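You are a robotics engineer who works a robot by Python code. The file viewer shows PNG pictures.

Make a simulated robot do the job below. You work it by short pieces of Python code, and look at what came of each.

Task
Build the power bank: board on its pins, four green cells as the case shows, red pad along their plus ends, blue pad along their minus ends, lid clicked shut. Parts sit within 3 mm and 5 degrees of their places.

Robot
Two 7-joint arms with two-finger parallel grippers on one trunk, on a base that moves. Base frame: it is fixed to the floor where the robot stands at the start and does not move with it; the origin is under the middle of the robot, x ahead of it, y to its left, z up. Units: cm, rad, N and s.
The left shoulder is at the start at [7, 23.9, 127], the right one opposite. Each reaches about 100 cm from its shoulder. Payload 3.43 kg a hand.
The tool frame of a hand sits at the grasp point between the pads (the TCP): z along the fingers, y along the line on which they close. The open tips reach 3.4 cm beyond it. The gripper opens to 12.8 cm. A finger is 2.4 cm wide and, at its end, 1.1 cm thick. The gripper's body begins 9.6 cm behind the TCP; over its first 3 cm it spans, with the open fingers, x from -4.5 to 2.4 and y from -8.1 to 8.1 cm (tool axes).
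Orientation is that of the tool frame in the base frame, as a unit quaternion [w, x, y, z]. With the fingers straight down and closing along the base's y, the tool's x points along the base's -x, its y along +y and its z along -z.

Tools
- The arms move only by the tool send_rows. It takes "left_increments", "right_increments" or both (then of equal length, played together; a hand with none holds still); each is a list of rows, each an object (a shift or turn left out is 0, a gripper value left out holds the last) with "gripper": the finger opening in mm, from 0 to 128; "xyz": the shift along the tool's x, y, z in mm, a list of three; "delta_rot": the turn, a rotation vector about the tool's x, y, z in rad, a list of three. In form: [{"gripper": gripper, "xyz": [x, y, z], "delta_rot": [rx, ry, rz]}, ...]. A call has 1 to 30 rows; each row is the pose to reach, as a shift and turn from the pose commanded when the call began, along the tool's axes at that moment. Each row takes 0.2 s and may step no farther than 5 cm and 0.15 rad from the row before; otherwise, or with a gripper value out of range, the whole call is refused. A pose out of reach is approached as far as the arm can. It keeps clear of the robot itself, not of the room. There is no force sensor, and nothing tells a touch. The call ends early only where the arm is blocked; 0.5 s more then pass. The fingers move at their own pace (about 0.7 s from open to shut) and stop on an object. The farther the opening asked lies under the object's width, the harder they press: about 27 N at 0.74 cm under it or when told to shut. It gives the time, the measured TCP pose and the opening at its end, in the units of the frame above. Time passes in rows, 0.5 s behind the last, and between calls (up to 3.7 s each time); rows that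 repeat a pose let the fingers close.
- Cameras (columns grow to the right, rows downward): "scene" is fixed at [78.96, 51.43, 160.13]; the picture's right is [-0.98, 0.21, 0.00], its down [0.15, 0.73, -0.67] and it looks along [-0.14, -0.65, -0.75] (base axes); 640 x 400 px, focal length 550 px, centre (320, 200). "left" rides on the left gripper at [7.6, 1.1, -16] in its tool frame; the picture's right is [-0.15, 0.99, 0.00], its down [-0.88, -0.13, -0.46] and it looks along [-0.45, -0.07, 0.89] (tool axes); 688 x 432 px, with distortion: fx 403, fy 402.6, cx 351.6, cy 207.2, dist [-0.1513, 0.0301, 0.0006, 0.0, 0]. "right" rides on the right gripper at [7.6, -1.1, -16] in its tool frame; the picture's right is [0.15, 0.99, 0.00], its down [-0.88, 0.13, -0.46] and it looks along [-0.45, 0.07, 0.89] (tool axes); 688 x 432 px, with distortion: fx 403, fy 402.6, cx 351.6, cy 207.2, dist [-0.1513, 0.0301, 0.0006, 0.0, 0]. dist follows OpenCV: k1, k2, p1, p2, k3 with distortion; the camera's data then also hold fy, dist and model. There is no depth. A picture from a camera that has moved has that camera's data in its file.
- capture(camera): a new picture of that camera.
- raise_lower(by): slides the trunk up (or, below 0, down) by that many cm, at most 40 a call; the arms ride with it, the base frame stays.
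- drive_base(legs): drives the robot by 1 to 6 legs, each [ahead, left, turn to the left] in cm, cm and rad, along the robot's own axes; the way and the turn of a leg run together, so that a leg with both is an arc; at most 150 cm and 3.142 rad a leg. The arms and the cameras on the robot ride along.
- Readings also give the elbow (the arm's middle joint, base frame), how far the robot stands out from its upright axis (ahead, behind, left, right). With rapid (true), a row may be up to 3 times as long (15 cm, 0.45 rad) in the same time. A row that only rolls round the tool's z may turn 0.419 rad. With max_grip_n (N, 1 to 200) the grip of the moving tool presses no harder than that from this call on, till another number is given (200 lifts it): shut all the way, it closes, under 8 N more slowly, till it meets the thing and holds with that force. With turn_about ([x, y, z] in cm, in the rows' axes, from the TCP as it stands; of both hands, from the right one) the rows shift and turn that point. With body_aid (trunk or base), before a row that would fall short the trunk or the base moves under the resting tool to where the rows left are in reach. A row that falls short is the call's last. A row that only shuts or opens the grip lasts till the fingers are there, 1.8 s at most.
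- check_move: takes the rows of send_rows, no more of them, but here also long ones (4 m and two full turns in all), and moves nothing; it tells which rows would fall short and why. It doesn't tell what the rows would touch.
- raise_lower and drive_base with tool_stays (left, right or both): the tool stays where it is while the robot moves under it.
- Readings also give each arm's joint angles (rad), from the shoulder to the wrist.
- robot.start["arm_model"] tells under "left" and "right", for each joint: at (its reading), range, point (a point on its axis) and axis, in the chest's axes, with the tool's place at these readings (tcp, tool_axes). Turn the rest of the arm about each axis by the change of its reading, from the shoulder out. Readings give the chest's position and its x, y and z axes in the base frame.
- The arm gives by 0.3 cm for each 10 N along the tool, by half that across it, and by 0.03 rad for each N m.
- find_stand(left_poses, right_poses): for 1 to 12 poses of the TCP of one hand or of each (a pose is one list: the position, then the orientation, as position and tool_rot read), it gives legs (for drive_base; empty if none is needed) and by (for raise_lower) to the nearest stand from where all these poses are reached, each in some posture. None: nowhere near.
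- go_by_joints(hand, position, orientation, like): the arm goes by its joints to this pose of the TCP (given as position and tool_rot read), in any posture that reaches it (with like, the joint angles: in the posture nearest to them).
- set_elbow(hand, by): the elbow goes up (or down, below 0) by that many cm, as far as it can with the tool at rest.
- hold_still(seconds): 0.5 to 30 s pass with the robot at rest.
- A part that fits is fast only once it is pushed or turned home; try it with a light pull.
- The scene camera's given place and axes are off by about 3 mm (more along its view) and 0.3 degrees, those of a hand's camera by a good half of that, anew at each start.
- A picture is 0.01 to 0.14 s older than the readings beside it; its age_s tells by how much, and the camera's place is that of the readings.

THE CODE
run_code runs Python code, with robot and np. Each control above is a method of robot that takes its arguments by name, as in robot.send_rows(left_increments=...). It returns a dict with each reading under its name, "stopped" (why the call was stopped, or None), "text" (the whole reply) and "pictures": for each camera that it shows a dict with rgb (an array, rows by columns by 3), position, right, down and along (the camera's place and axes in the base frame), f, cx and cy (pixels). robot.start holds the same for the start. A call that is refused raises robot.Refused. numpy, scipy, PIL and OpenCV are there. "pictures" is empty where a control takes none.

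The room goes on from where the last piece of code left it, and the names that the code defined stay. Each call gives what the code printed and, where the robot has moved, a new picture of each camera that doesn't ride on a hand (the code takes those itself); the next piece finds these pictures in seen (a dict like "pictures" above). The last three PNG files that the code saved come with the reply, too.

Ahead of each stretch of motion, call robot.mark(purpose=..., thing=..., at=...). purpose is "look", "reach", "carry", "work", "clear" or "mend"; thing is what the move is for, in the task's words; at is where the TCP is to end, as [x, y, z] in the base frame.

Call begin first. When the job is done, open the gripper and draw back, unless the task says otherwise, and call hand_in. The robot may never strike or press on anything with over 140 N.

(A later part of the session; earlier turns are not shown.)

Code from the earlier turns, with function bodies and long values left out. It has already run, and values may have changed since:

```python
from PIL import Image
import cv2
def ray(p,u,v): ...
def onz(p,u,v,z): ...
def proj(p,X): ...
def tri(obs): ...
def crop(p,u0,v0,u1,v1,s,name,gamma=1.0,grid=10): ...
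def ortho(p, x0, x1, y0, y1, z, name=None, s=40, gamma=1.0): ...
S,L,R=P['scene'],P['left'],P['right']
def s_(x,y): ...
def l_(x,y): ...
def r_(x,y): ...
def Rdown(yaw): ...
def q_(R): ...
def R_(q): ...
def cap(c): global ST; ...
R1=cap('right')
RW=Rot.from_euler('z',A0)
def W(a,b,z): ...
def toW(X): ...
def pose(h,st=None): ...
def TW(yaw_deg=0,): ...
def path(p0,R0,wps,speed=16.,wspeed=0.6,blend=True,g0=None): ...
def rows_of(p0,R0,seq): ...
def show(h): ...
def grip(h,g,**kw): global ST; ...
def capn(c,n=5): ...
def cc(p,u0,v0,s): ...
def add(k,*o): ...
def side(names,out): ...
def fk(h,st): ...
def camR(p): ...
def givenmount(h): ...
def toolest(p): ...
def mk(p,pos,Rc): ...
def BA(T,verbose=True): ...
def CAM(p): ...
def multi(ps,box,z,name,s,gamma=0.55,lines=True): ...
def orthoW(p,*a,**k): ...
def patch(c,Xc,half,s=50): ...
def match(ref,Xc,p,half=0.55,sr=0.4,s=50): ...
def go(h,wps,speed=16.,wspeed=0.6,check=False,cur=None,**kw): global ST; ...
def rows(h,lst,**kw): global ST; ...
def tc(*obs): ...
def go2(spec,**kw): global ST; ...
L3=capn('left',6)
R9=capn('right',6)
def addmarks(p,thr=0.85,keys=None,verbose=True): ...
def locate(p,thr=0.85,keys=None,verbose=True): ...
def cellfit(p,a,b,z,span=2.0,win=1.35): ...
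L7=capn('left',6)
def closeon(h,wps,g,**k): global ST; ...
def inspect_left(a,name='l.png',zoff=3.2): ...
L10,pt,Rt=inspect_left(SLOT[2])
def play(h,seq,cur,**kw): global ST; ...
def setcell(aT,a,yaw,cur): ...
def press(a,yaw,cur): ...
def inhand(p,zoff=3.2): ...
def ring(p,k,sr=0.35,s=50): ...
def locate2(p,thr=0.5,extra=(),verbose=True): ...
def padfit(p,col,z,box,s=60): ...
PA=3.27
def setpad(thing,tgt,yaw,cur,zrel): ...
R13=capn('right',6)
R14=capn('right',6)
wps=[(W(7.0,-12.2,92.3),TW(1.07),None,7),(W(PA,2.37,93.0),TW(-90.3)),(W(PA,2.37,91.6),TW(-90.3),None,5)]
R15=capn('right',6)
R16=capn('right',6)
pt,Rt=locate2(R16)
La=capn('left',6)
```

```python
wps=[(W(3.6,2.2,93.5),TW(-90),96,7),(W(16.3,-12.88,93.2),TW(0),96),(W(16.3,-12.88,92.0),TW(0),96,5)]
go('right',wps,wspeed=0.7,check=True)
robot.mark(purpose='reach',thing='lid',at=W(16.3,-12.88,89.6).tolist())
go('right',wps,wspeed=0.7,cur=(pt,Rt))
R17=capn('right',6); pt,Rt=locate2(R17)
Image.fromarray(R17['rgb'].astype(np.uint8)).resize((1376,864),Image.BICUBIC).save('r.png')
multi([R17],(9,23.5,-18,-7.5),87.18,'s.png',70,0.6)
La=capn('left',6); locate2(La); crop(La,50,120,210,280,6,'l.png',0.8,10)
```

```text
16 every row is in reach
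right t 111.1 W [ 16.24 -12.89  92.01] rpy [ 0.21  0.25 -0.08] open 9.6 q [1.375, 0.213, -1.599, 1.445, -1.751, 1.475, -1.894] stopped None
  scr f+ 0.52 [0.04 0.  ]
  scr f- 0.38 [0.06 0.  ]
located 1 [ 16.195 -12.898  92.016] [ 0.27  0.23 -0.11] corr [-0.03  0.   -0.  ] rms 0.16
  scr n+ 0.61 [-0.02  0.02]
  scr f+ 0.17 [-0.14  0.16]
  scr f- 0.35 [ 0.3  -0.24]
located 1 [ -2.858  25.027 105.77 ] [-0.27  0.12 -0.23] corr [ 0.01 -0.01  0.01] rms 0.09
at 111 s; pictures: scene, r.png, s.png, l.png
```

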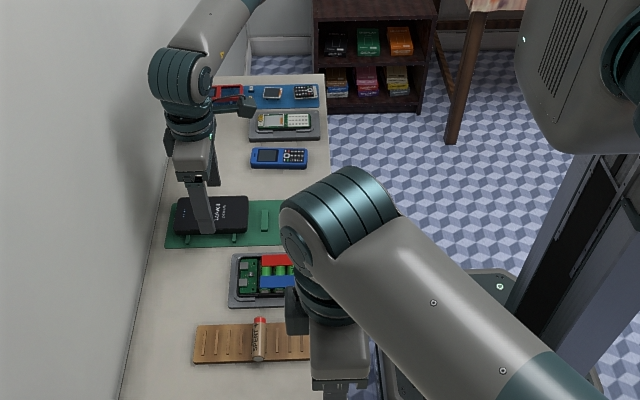

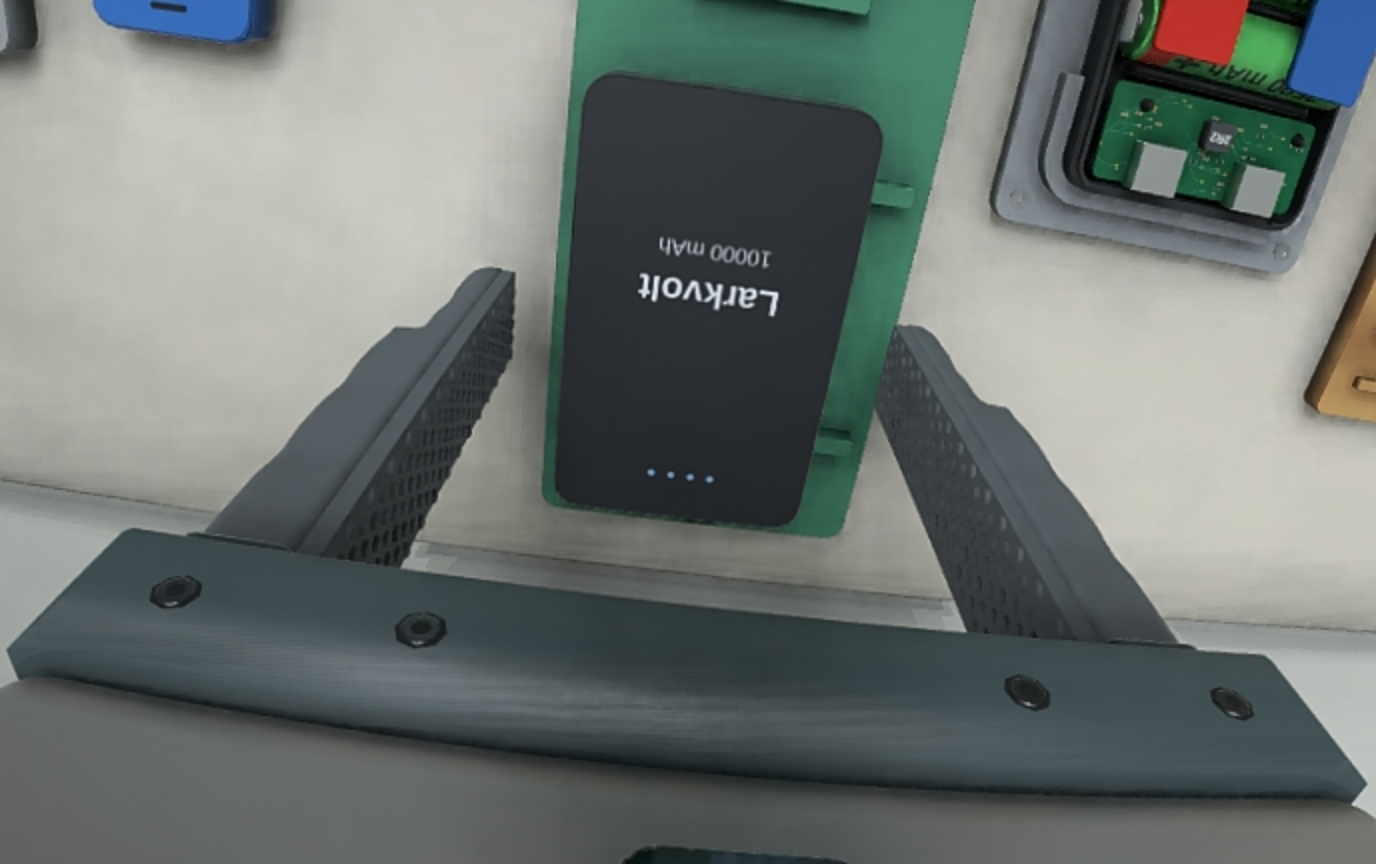

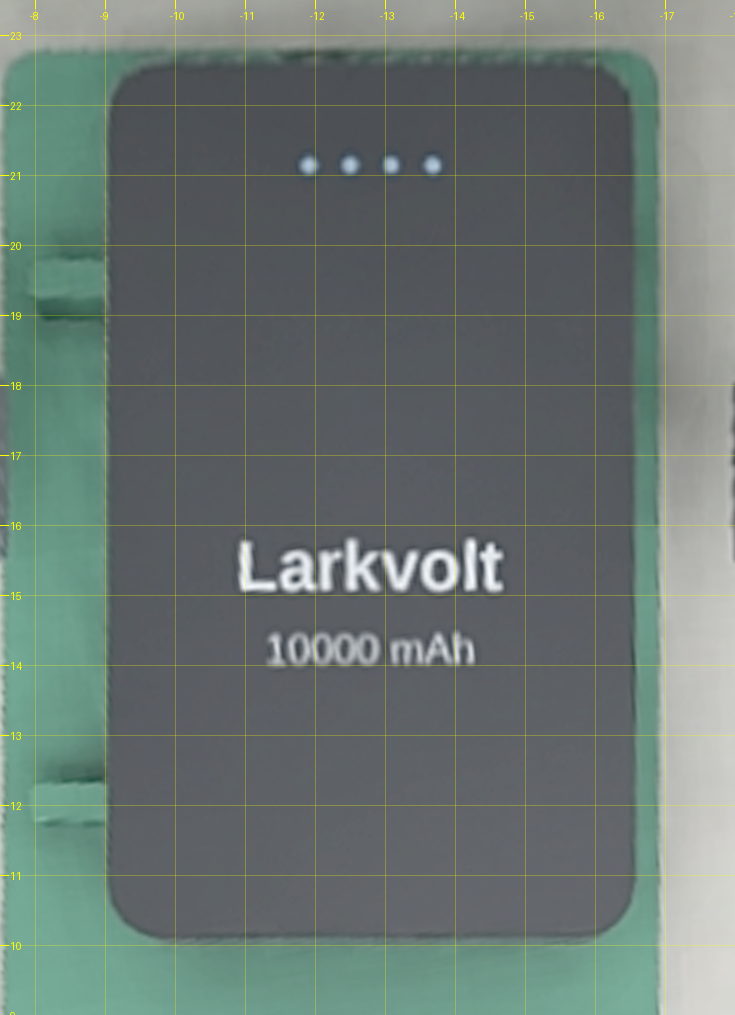

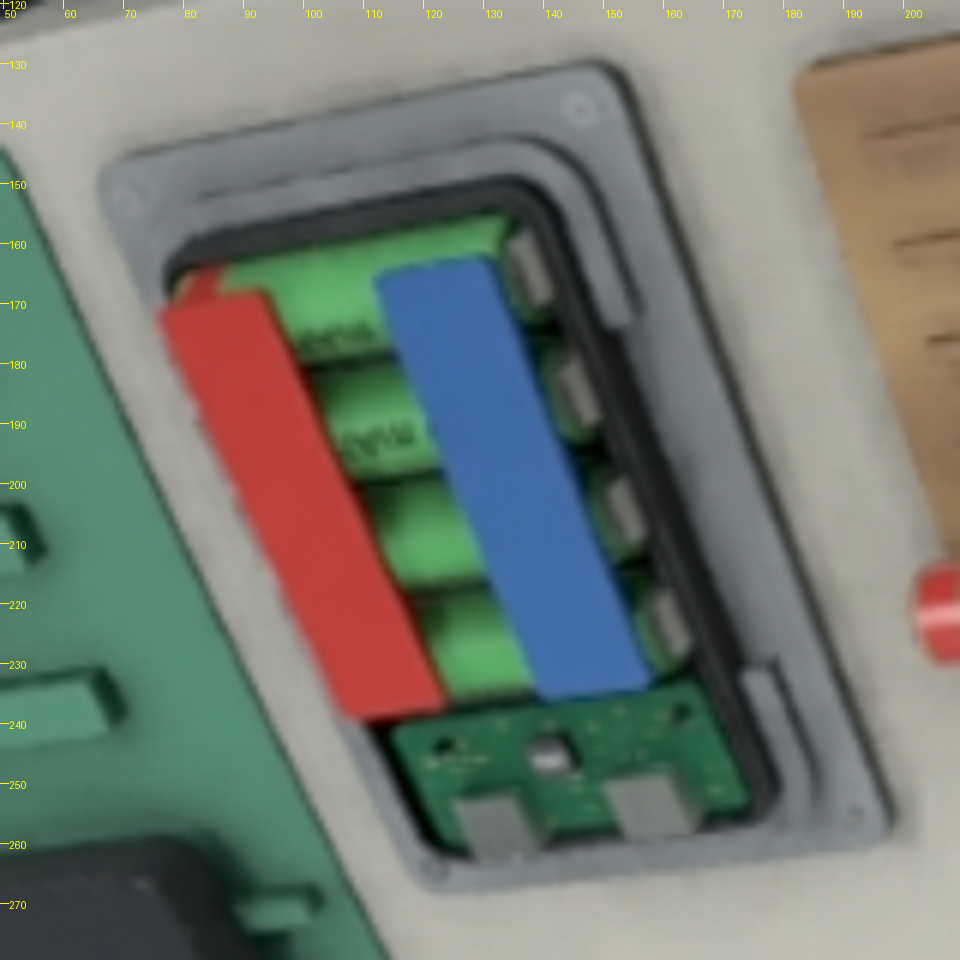

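```python
closeon('right',[(W(16.37,-12.8,89.55),TW(0),88,5)],66,cur=(pt,Rt),kw=dict(max_grip_n=200))
R18=capn('right',6); pt,Rt=locate2(R18)
multi([R18],(9,23.5,-18,-7.5),87.18,'s.png',70,0.6)
```

```text
right t 113.0 W [ 16.44 -12.99  89.48] rpy [-0.11 -0.01 -0.08] open 7.54 q [1.344, 0.202, -1.618, 1.415, -1.78, 1.443, -1.906] stopped None
  scr f+ 0.51 [-0.02 -0.12]
  scr f- 0.46 [-0.02 -0.08]
located 1 [ 16.426 -12.847  89.536] [-0.03  0.01 -0.09] corr [0.01 0.06 0.05] rms 0.37
at 113 s; pictures: scene, s.png
```

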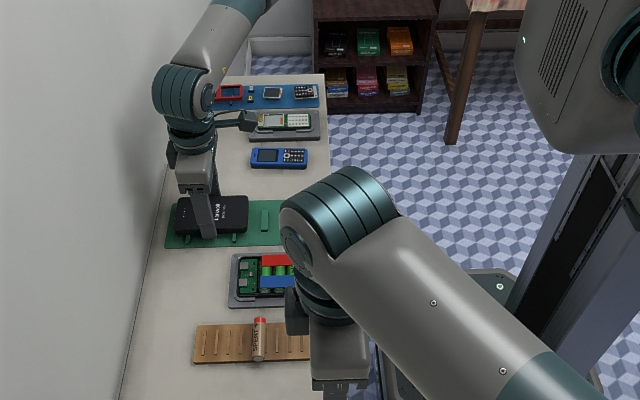

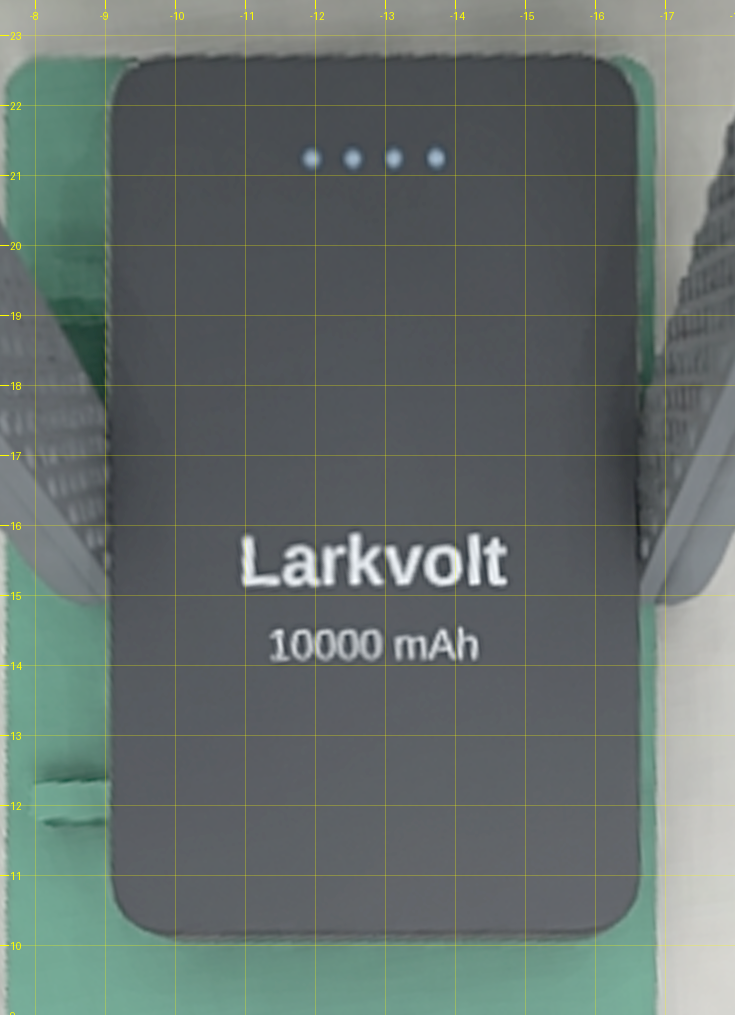

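```python
LA,LB=4.80,0.07
robot.mark(purpose='carry',thing='lid',at=W(LA,LB,90.4).tolist())
go('right',[(W(16.4,-12.85,93.0),TW(0),None,8),(W(LA,LB,93.3),TW(0.1),None,13),(W(LA,LB,91.9),TW(0.1),None,5)],cur=(pt,Rt))
R19=capn('right',6); pt,Rt=locate2(R19)
multi([R19],(-3,12.5,-5.5,5.5),pt[2]-2.36,'s.png',65,0.6)
crop(R19,230,0,500,110,5,'r.png',0.6,10)
La=capn('left',6); crop(La,30,120,210,290,6,'l.png',0.6,10)
```

```text
right t 116.0 W [ 4.62 -0.12 91.88] rpy [-0.11 -0.01 -0.08] open 7.54 q [1.335, -0.019, -1.618, 1.566, -1.81, 1.525, -1.539] stopped None
  scr n+ 0.74 [0. 0.]
  scr n- 0.68 [0.02 0.04]
  scr f- 0.33 [-0.08  0.02]
located 2 [ 4.629 -0.104 91.97 ] [-0.02 -0.01 -0.15] corr [-0.01 -0.02  0.05] rms 0.37
at 116 s; pictures: scene, s.png, r.png, l.png
```

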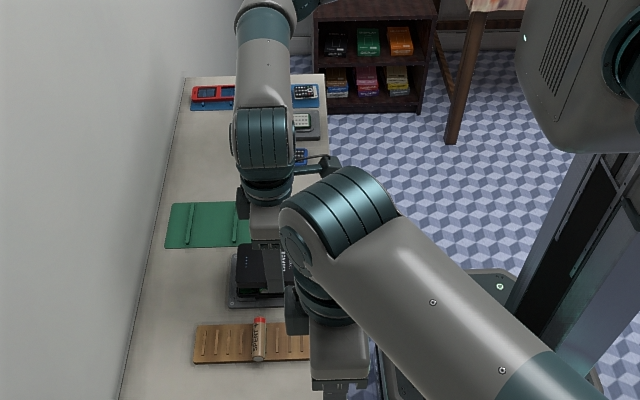

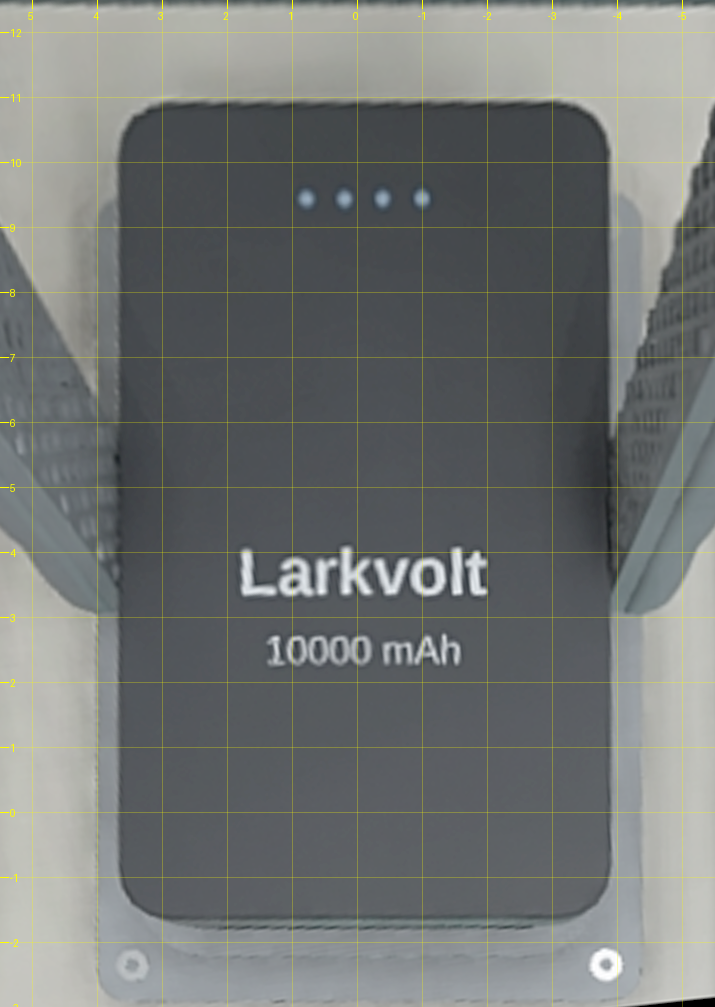

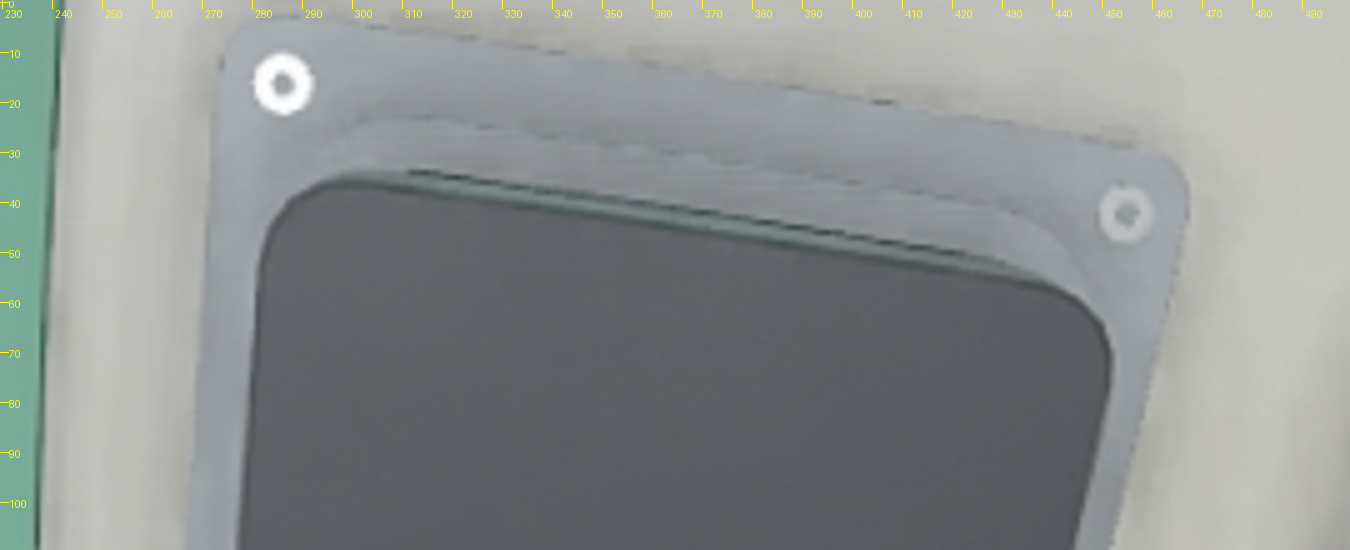

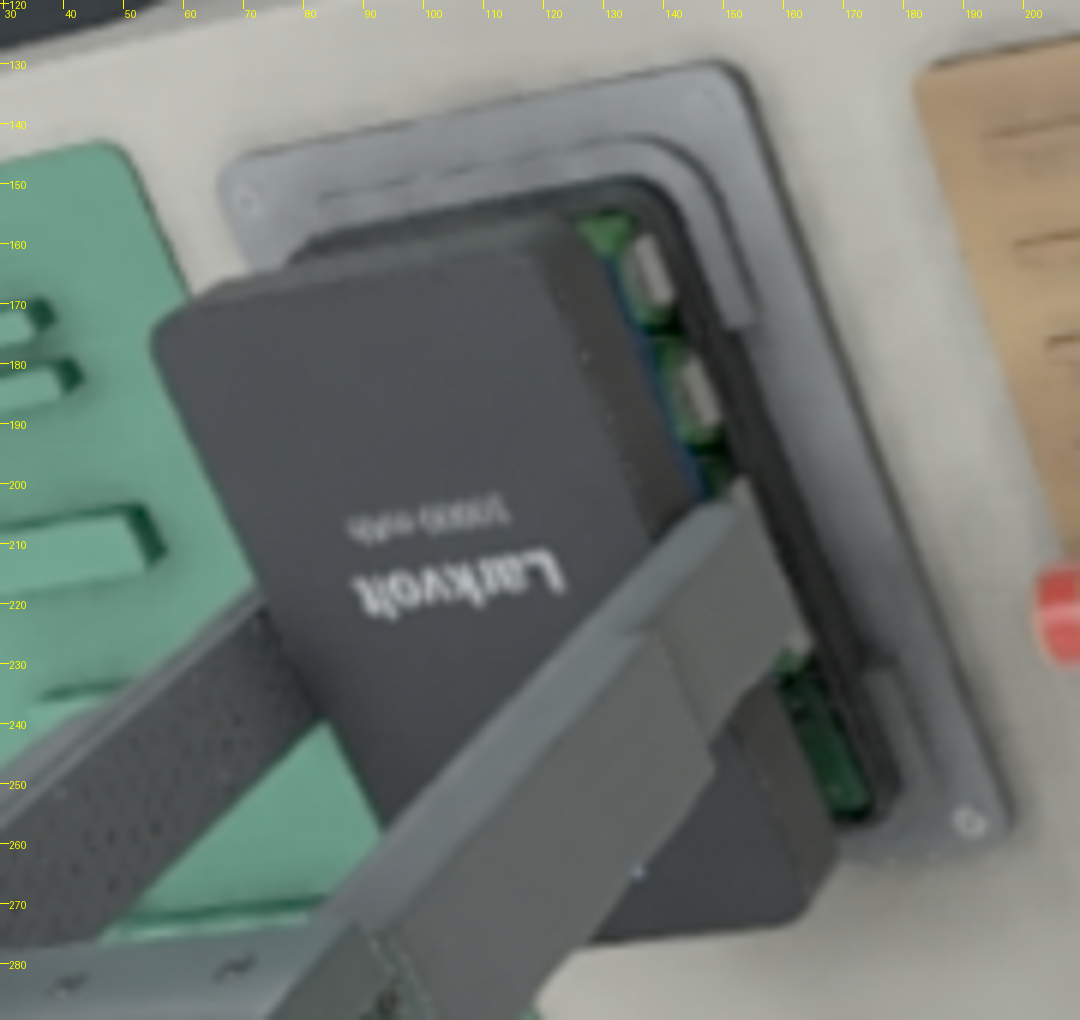

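```python
go('right',[(W(4.80,0.06,91.5),TW(0.05),None,2.5),(W(4.80,0.06,90.1),TW(0.05),None,2.0)],cur=(pt,Rt))
R20=capn('right',6); pt,Rt=locate2(R20)
multi([R20],(-3,12.5,-5.5,5.5),pt[2]-2.36,'s.png',65,0.6)
crop(R20,230,0,500,110,5,'r.png',0.5,10)
La=capn('left',6); crop(La,30,120,210,290,6,'l.png',0.5,10)
```

```text
right t 117.4 W [ 4.88  0.24 90.3 ] rpy [-0.11 -0.01  0.38] open 7.54 q [1.316, -0.031, -1.637, 1.532, -1.827, 1.506, -1.566] stopped None
  scr n+ 0.68 [0.1  0.06]
  scr n- 0.65 [0.12 0.06]
  scr f+ 0.37 [0.1 0.1]
  scr f- 0.68 [0.12 0.04]
located 3 [ 4.878  0.184 90.306] [-0.14  0.02  0.32] corr [-0.11 -0.05 -0.01] rms 0.52
at 117 s; pictures: scene, s.png, r.png, l.png
```

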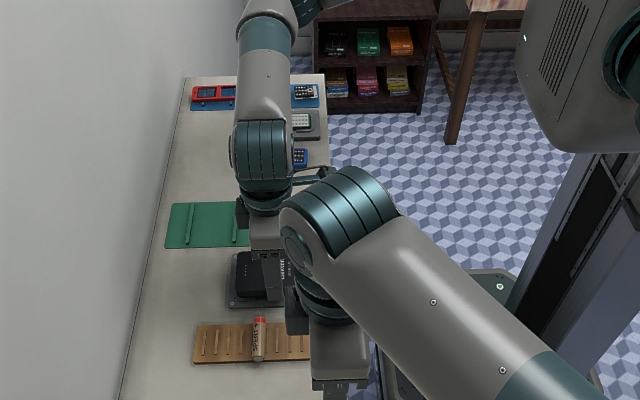

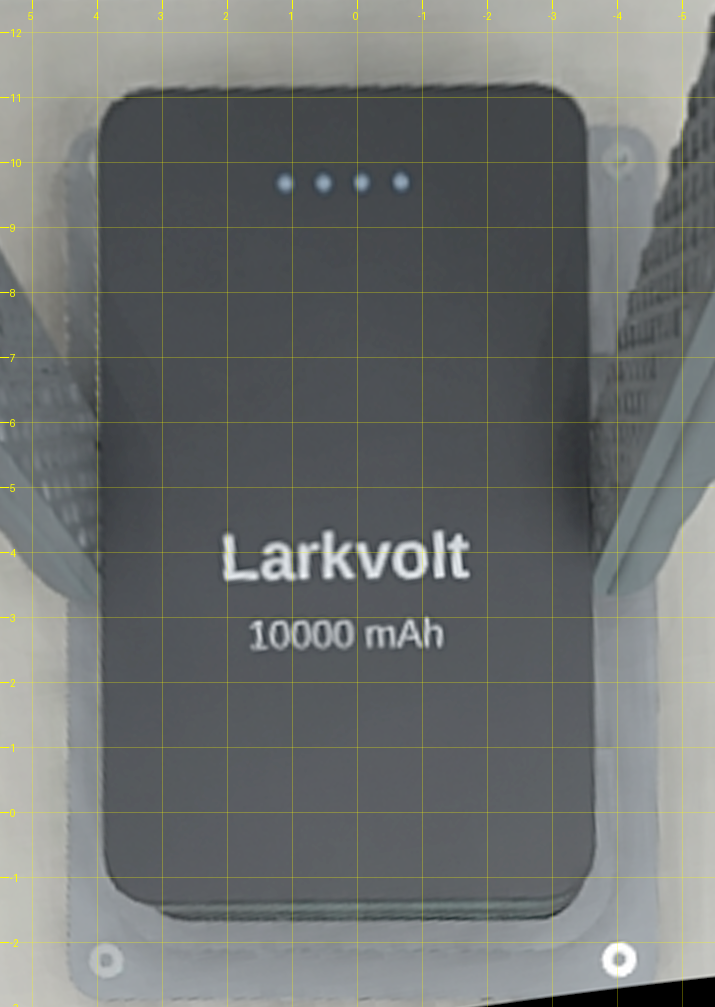

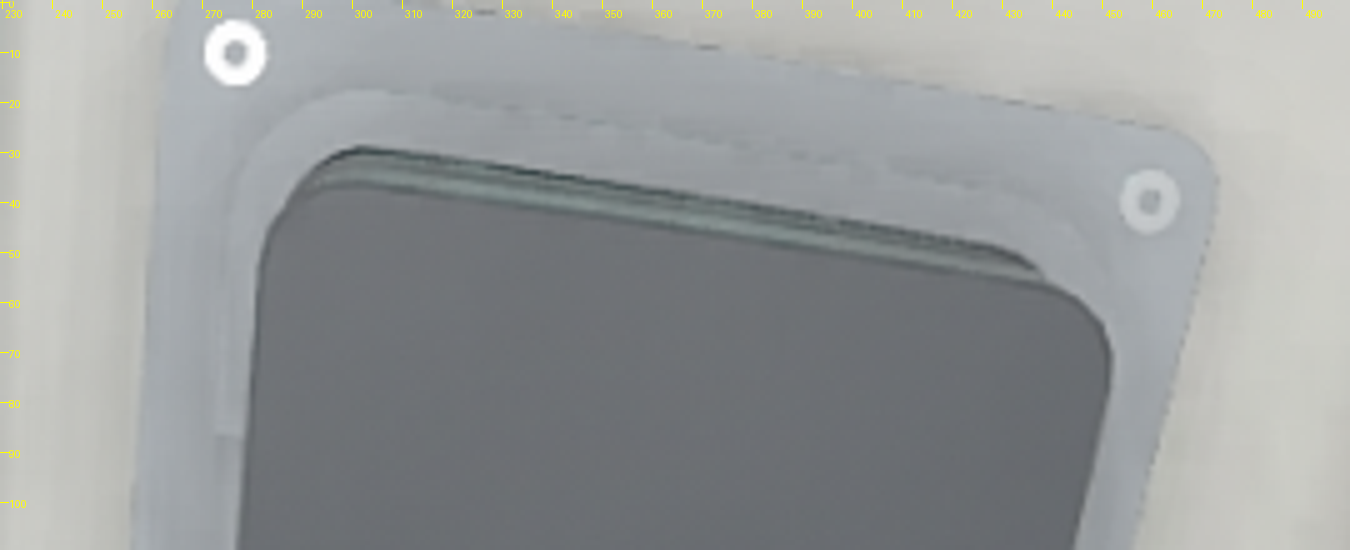

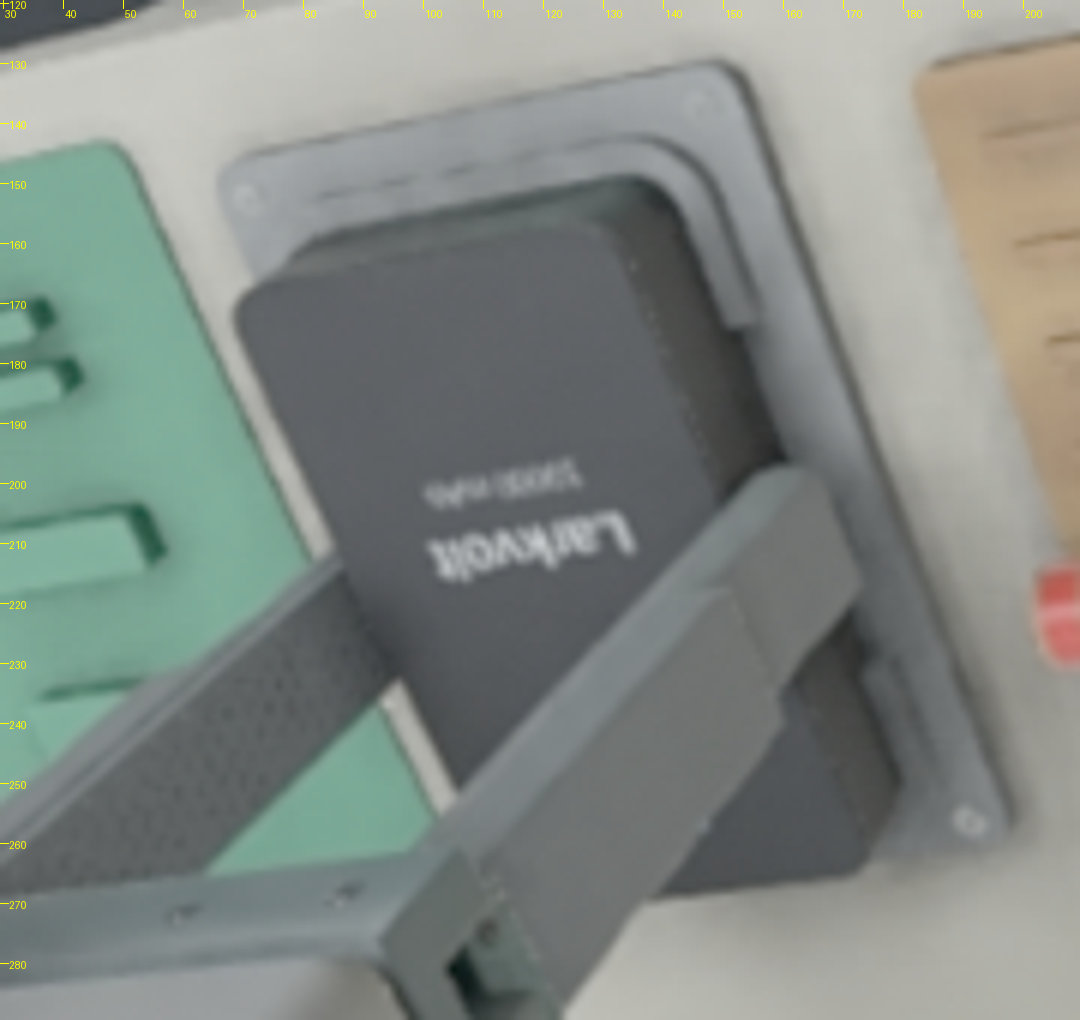

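```python
robot.mark(purpose='work',thing='lid',at=W(LA,LB,90.1).tolist())
go('right',[(pt+RW.apply([-0.08,-0.11,-0.03]),TW(0.1),None,0.6),(pt+RW.apply([-0.08,-0.11,-0.6]),TW(0.1),None,1.2)],cur=(pt,Rt))
R21=capn('right',6); pt,Rt=locate2(R21)
multi([R21],(-3,12.5,-5.5,5.5),pt[2]-2.36,'s.png',65,0.6)
crop(R21,230,0,500,110,5,'r.png',0.5,10)
La=capn('left',6); crop(La,30,120,210,290,6,'l.png',0.5,10)
```

```text
right t 118.8 W [ 4.9   0.21 90.25] rpy [-0.81  0.05  0.38] open 7.55 q [1.316, -0.038, -1.641, 1.522, -1.826, 1.511, -1.571] stopped None
  scr n+ 0.68 [0.04 0.  ]
  scr n- 0.67 [0.08 0.04]
  scr f+ 0.41 [0.   0.02]
  scr f- 0.73 [0. 0.]
located 3 [ 4.872  0.215 90.23 ] [-0.77  0.    0.37] corr [-0.05 -0.01  0.06] rms 0.7
at 119 s; pictures: scene, s.png, r.png, l.png
```

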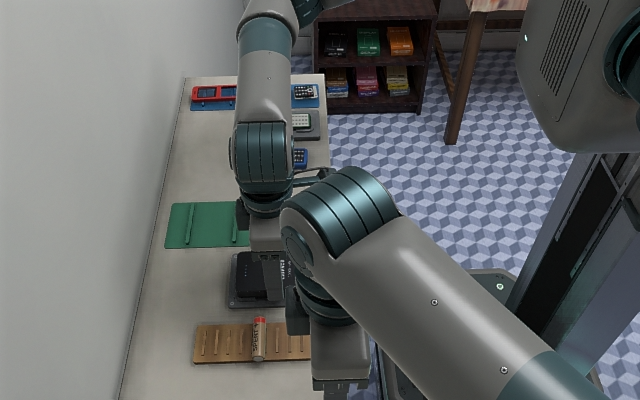

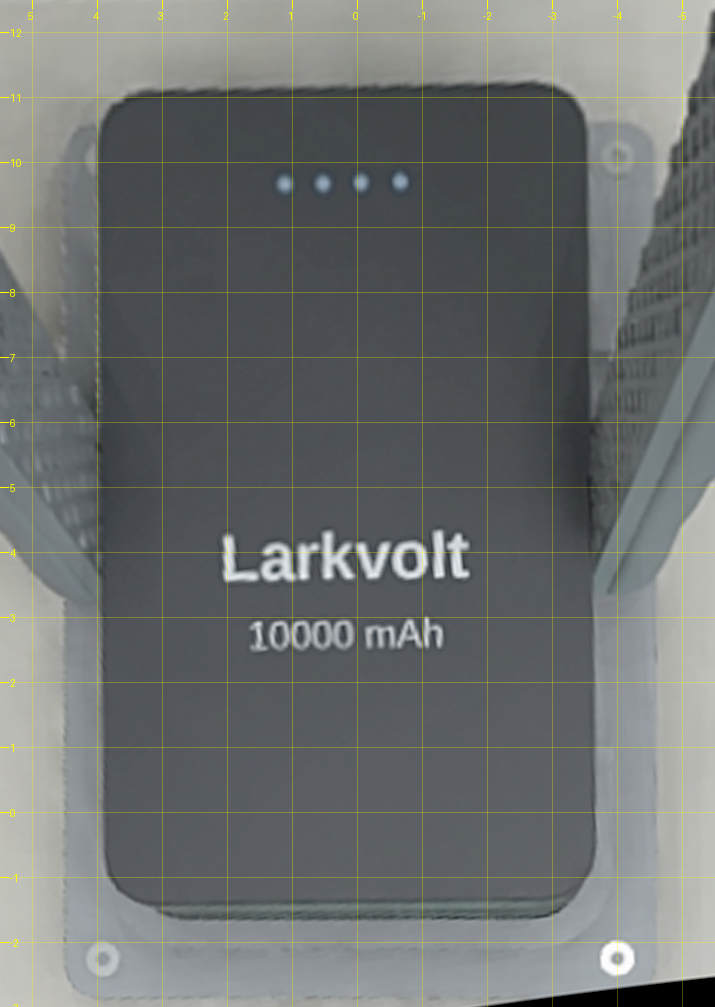

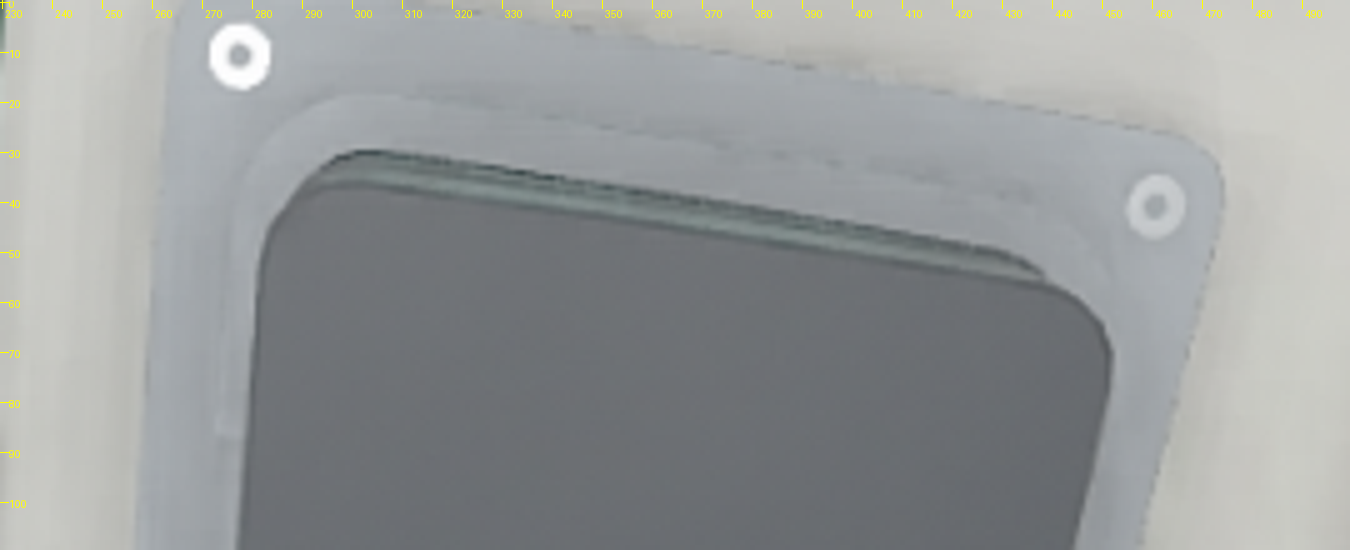

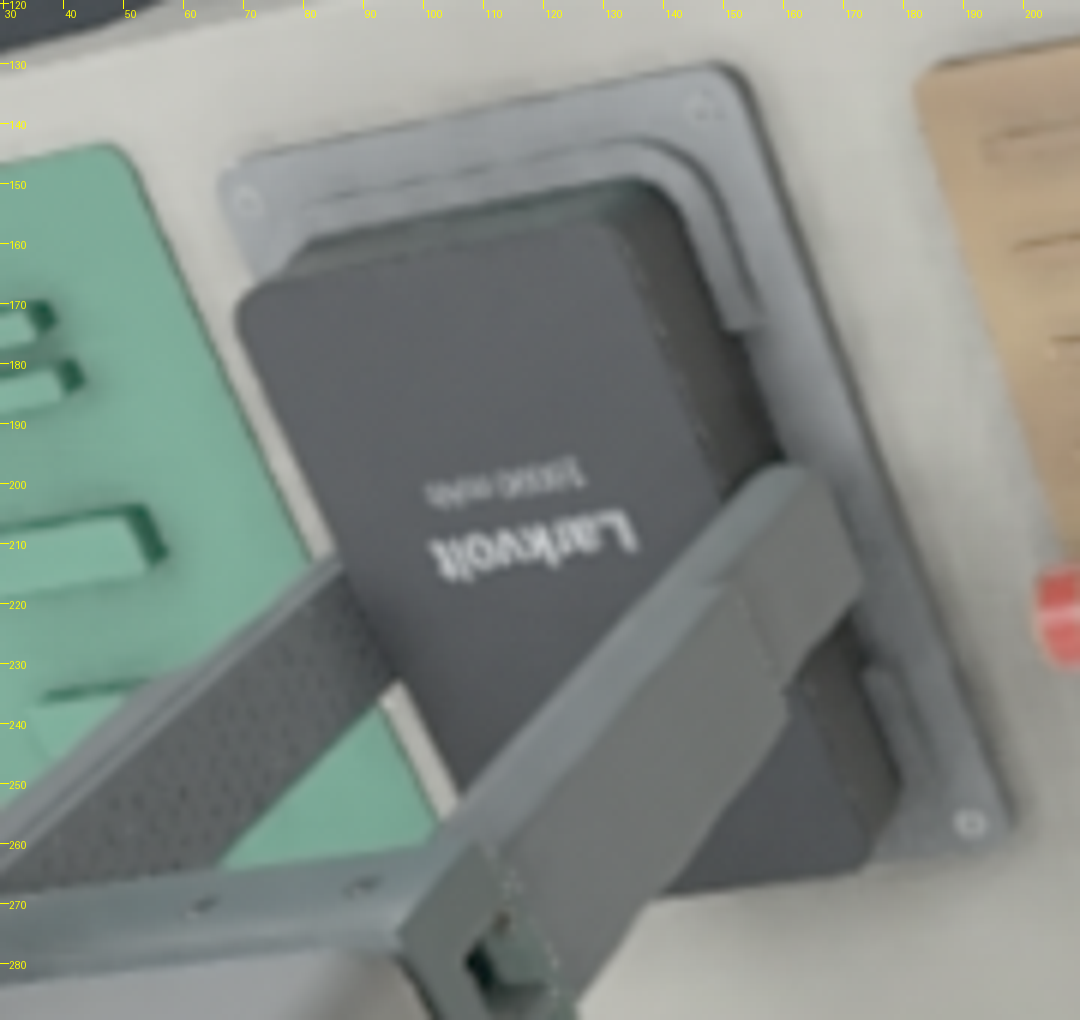

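```python
robot.mark(purpose='mend',thing='lid',at=W(LA,LB,90.45).tolist())
d=RW.apply([0,-0.03,0])
rows('right',[([0,0,0.3],None),([0,0,0.7],None),(d+[0,0,1.0],None),(d+[0,0,1.05],None)])
R22=capn('right',6); pt,Rt=locate2(R22)
multi([R22],(-3,12.5,-5.5,5.5),pt[2]-2.36,'s.png',65,0.6)
multi([R13,R16,L10,L7],(-2.5,12,-5,5),86.55,'l.png',38,0.45)
```

```text
right t 120.0 W [ 4.78  0.1  90.46] rpy [-0.01  0.11  0.38] open 7.54 q [1.318, -0.026, -1.635, 1.545, -1.826, 1.506, -1.559] stopped None
  scr n+ 0.72 [0.04 0.08]
  scr n- 0.66 [0.06 0.06]
  scr f+ 0.49 [0.06 0.12]
  scr f- 0.33 [0.06 0.24]
located 2 [4.7120e+00 1.9000e-02 9.0423e+01] [-0.    0.1   0.34] corr [-0.05 -0.07 -0.03] rms 0.42
at 120 s; pictures: scene, s.png, l.png
```

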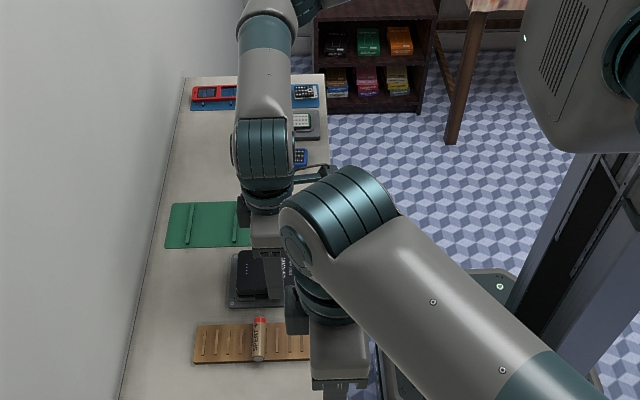

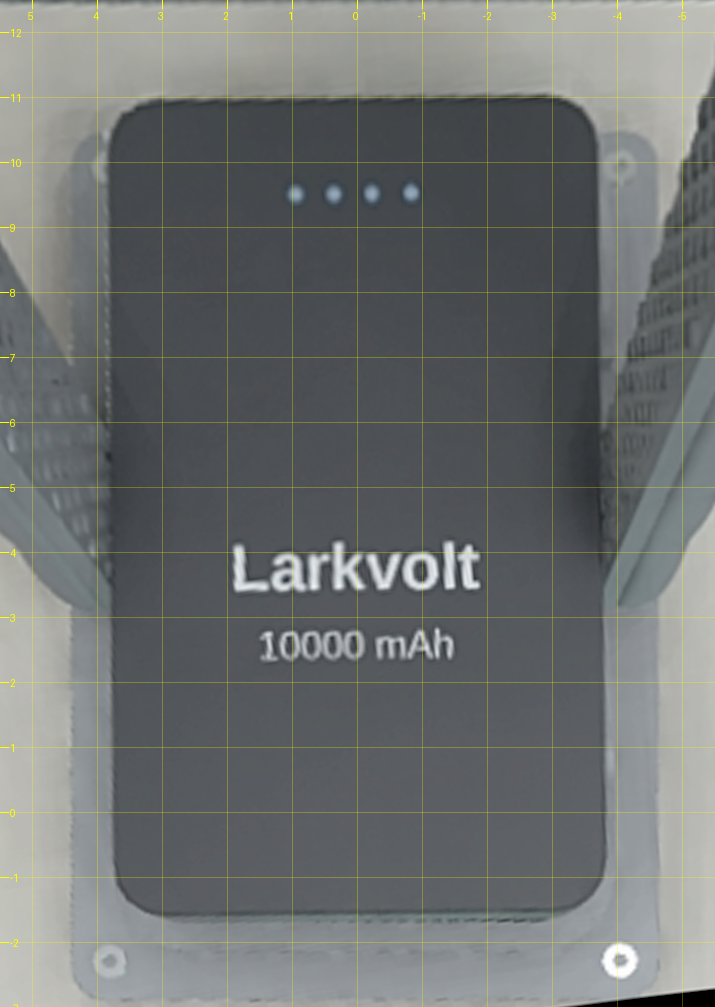

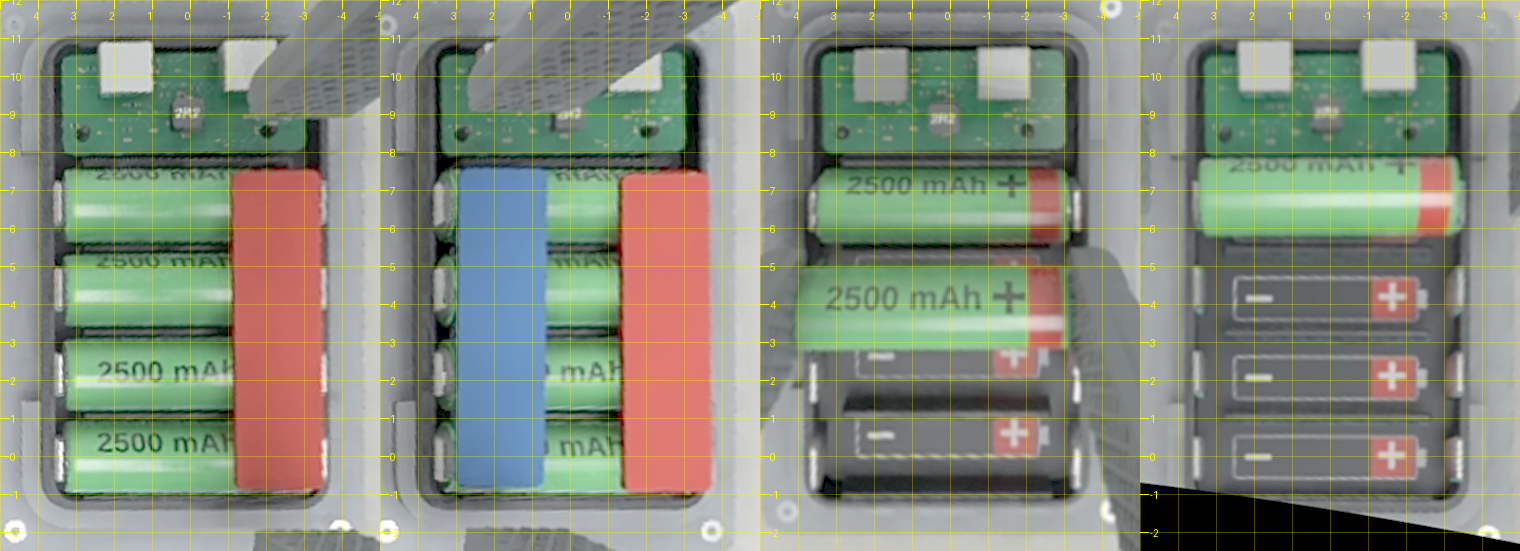

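```python
robot.mark(purpose='work',thing='lid',at=W(LA,LB,90.0).tolist())
e=RW.apply([0.06,0.02,0])
go('right',[(pt+e+[0,0,-0.1],TW(0.15),None,0.5),(pt+e+[0,0,-1.0],TW(0.15),None,1.0)],cur=(pt,Rt))
R23=capn('right',6); pt,Rt=locate2(R23)
multi([R23],(-3,12.5,-5.5,5.5),pt[2]-2.36,'s.png',65,0.6)
crop(R23,230,0,500,110,5,'r.png',0.5,10)
La=capn('left',6); crop(La,30,120,210,290,6,'l.png',0.5,10)
```

```text
right t 121.8 W [ 4.9   0.1  90.06] rpy [ 0.22  0.13 -0.08] open 7.54 q [1.311, -0.026, -1.639, 1.534, -1.831, 1.497, -1.56] stopped None
  scr n+ 0.68 [0.06 0.14]
  scr n- 0.63 [0.08 0.12]
  scr f+ 0.56 [0.1  0.14]
  scr f- 0.29 [-0.02 -0.02]
located 3 [4.8170e+00 2.3000e-02 9.0109e+01] [ 0.2   0.05 -0.12] corr [-0.07 -0.13 -0.04] rms 0.58
at 122 s; pictures: scene, s.png, r.png, l.png
```

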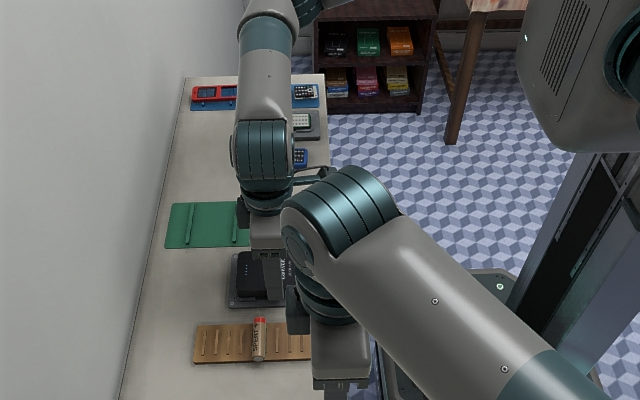

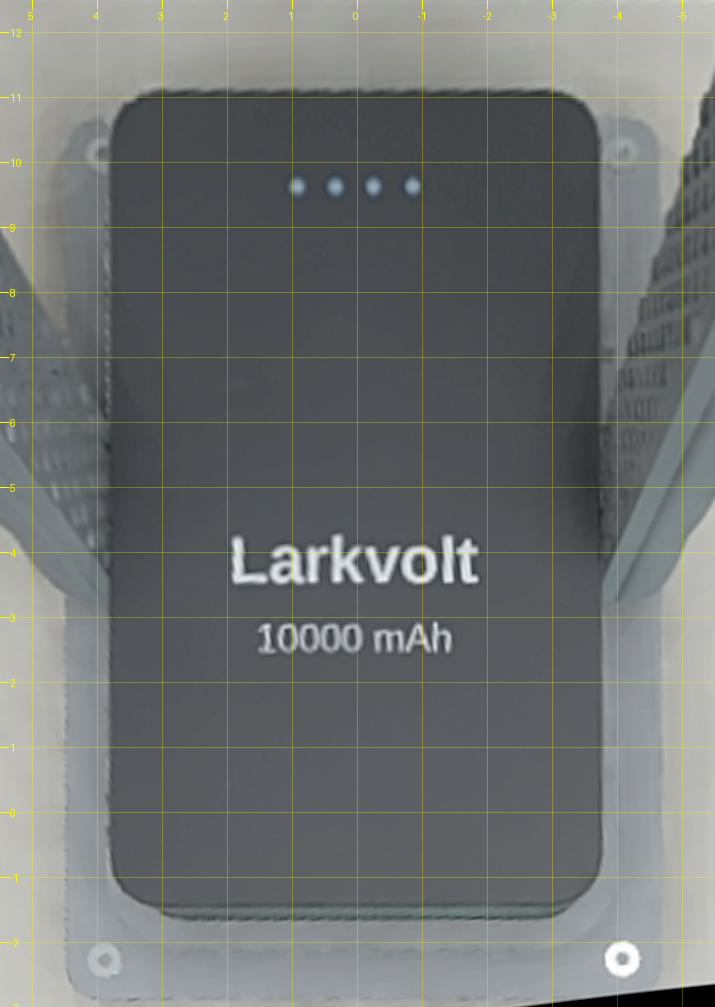

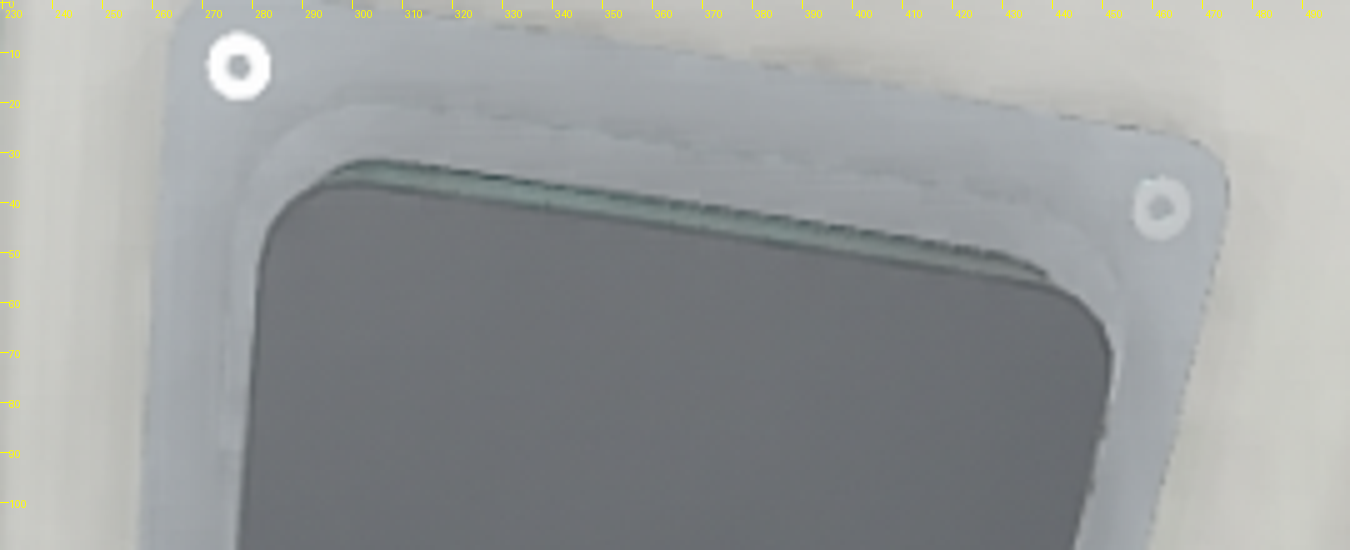

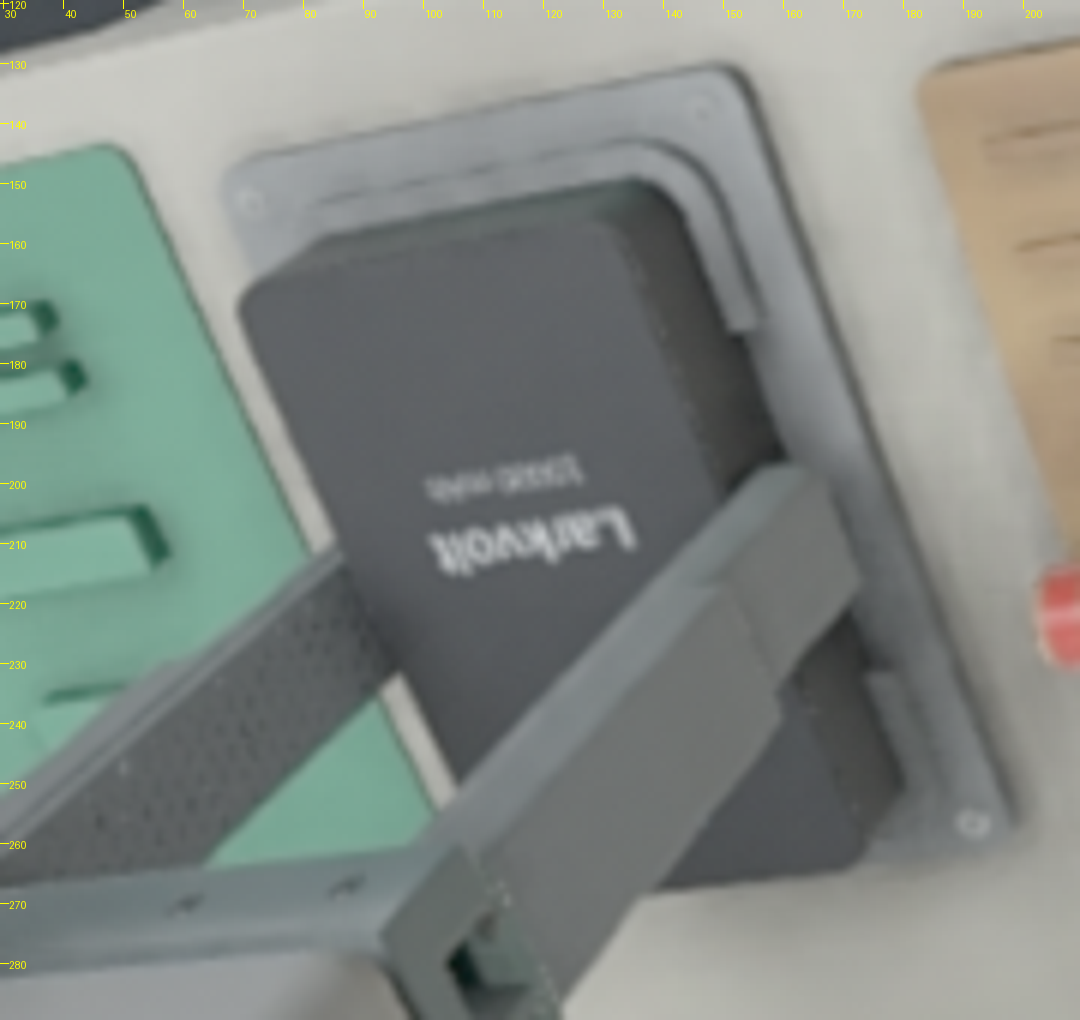

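```python
rows('right',[([0,0,-0.2],None),([0,0,-0.45],None),([0,0,-0.55],None)])
R24=capn('right',6); pt,Rt=locate2(R24)
crop(R24,230,0,500,110,5,'r.png',0.5,10)
def shift(pa,pb,box):
    u0,v0,u1,v1=box
    A=pa['rgb'][v0:v1,u0:u1,1].astype(np.float32);B=pb['rgb'][v0:v1,u0:u1,1].astype(np.float32)
    w=np.eye(2,3,dtype=np.float32)
    cc_,w=cv2.findTransformECC(A,B,w,cv2.MOTION_TRANSLATION,(3,100,1e-6),None,1)
    return w[:,2].round(2),round(cc_,3)
for p in (R20,R21,R22,R24):
    print('lid text',shift(R23,p,(310,120,400,175)),'scr-',shift(R23,p,(266,2,290,26)),'scr+',shift(R23,p,(448,28,472,52)))
Lb=capn('left',6); crop(Lb,30,120,210,290,6,'l.png',0.5,10)
print(shift(La,Lb,(95,190,140,220)),shift(La,Lb,(60,125,160,150)))
```

```text
right t 122.4 W [ 4.89  0.11 90.06] rpy [ 0.22  0.13 -0.08] open 7.54 q [1.311, -0.028, -1.639, 1.531, -1.831, 1.497, -1.562] stopped None
  scr n+ 0.69 [0.06 0.14]
  scr n- 0.63 [0.08 0.12]
  scr f+ 0.56 [0.1  0.16]
  scr f- 0.35 [0. 0.]
located 3 [4.8170e+00 2.6000e-02 9.0099e+01] [ 0.17  0.05 -0.14] corr [-0.07 -0.13 -0.04] rms 0.61
lid text (array([-0.01, -0.04], dtype=float32), 0.999) scr- (array([-0.7 , -2.65], dtype=float32), 0.99) scr+ (array([-2.39, -1.29], dtype=float32), 0.78)
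lid text (array([ 0.02, -0.04], dtype=float32), 0.999) scr- (array([ 0.17, -2.16], dtype=float32), 0.982) scr+ (array([-1.06, -0.24], dtype=float32), 0.901)
lid text (array([ 0.02, -0.  ], dtype=float32), 1.0) scr- (array([2.44, 1.52], dtype=float32), 0.959) scr+ (array([-0.8 ,  2.74], dtype=float32), 0.963)
lid text (array([-0.02, -0.01], dtype=float32), 1.0) scr- (array([-0.11, -0.05], dtype=float32), 0.992) scr+ (array([-0.04, -0.02], dtype=float32), 0.982)
(array([ 0.52, -0.04], dtype=float32), 0.99) (array([0.44, 0.07], dtype=float32), 0.977)
at 122 s; pictures: scene, r.png, l.png
```

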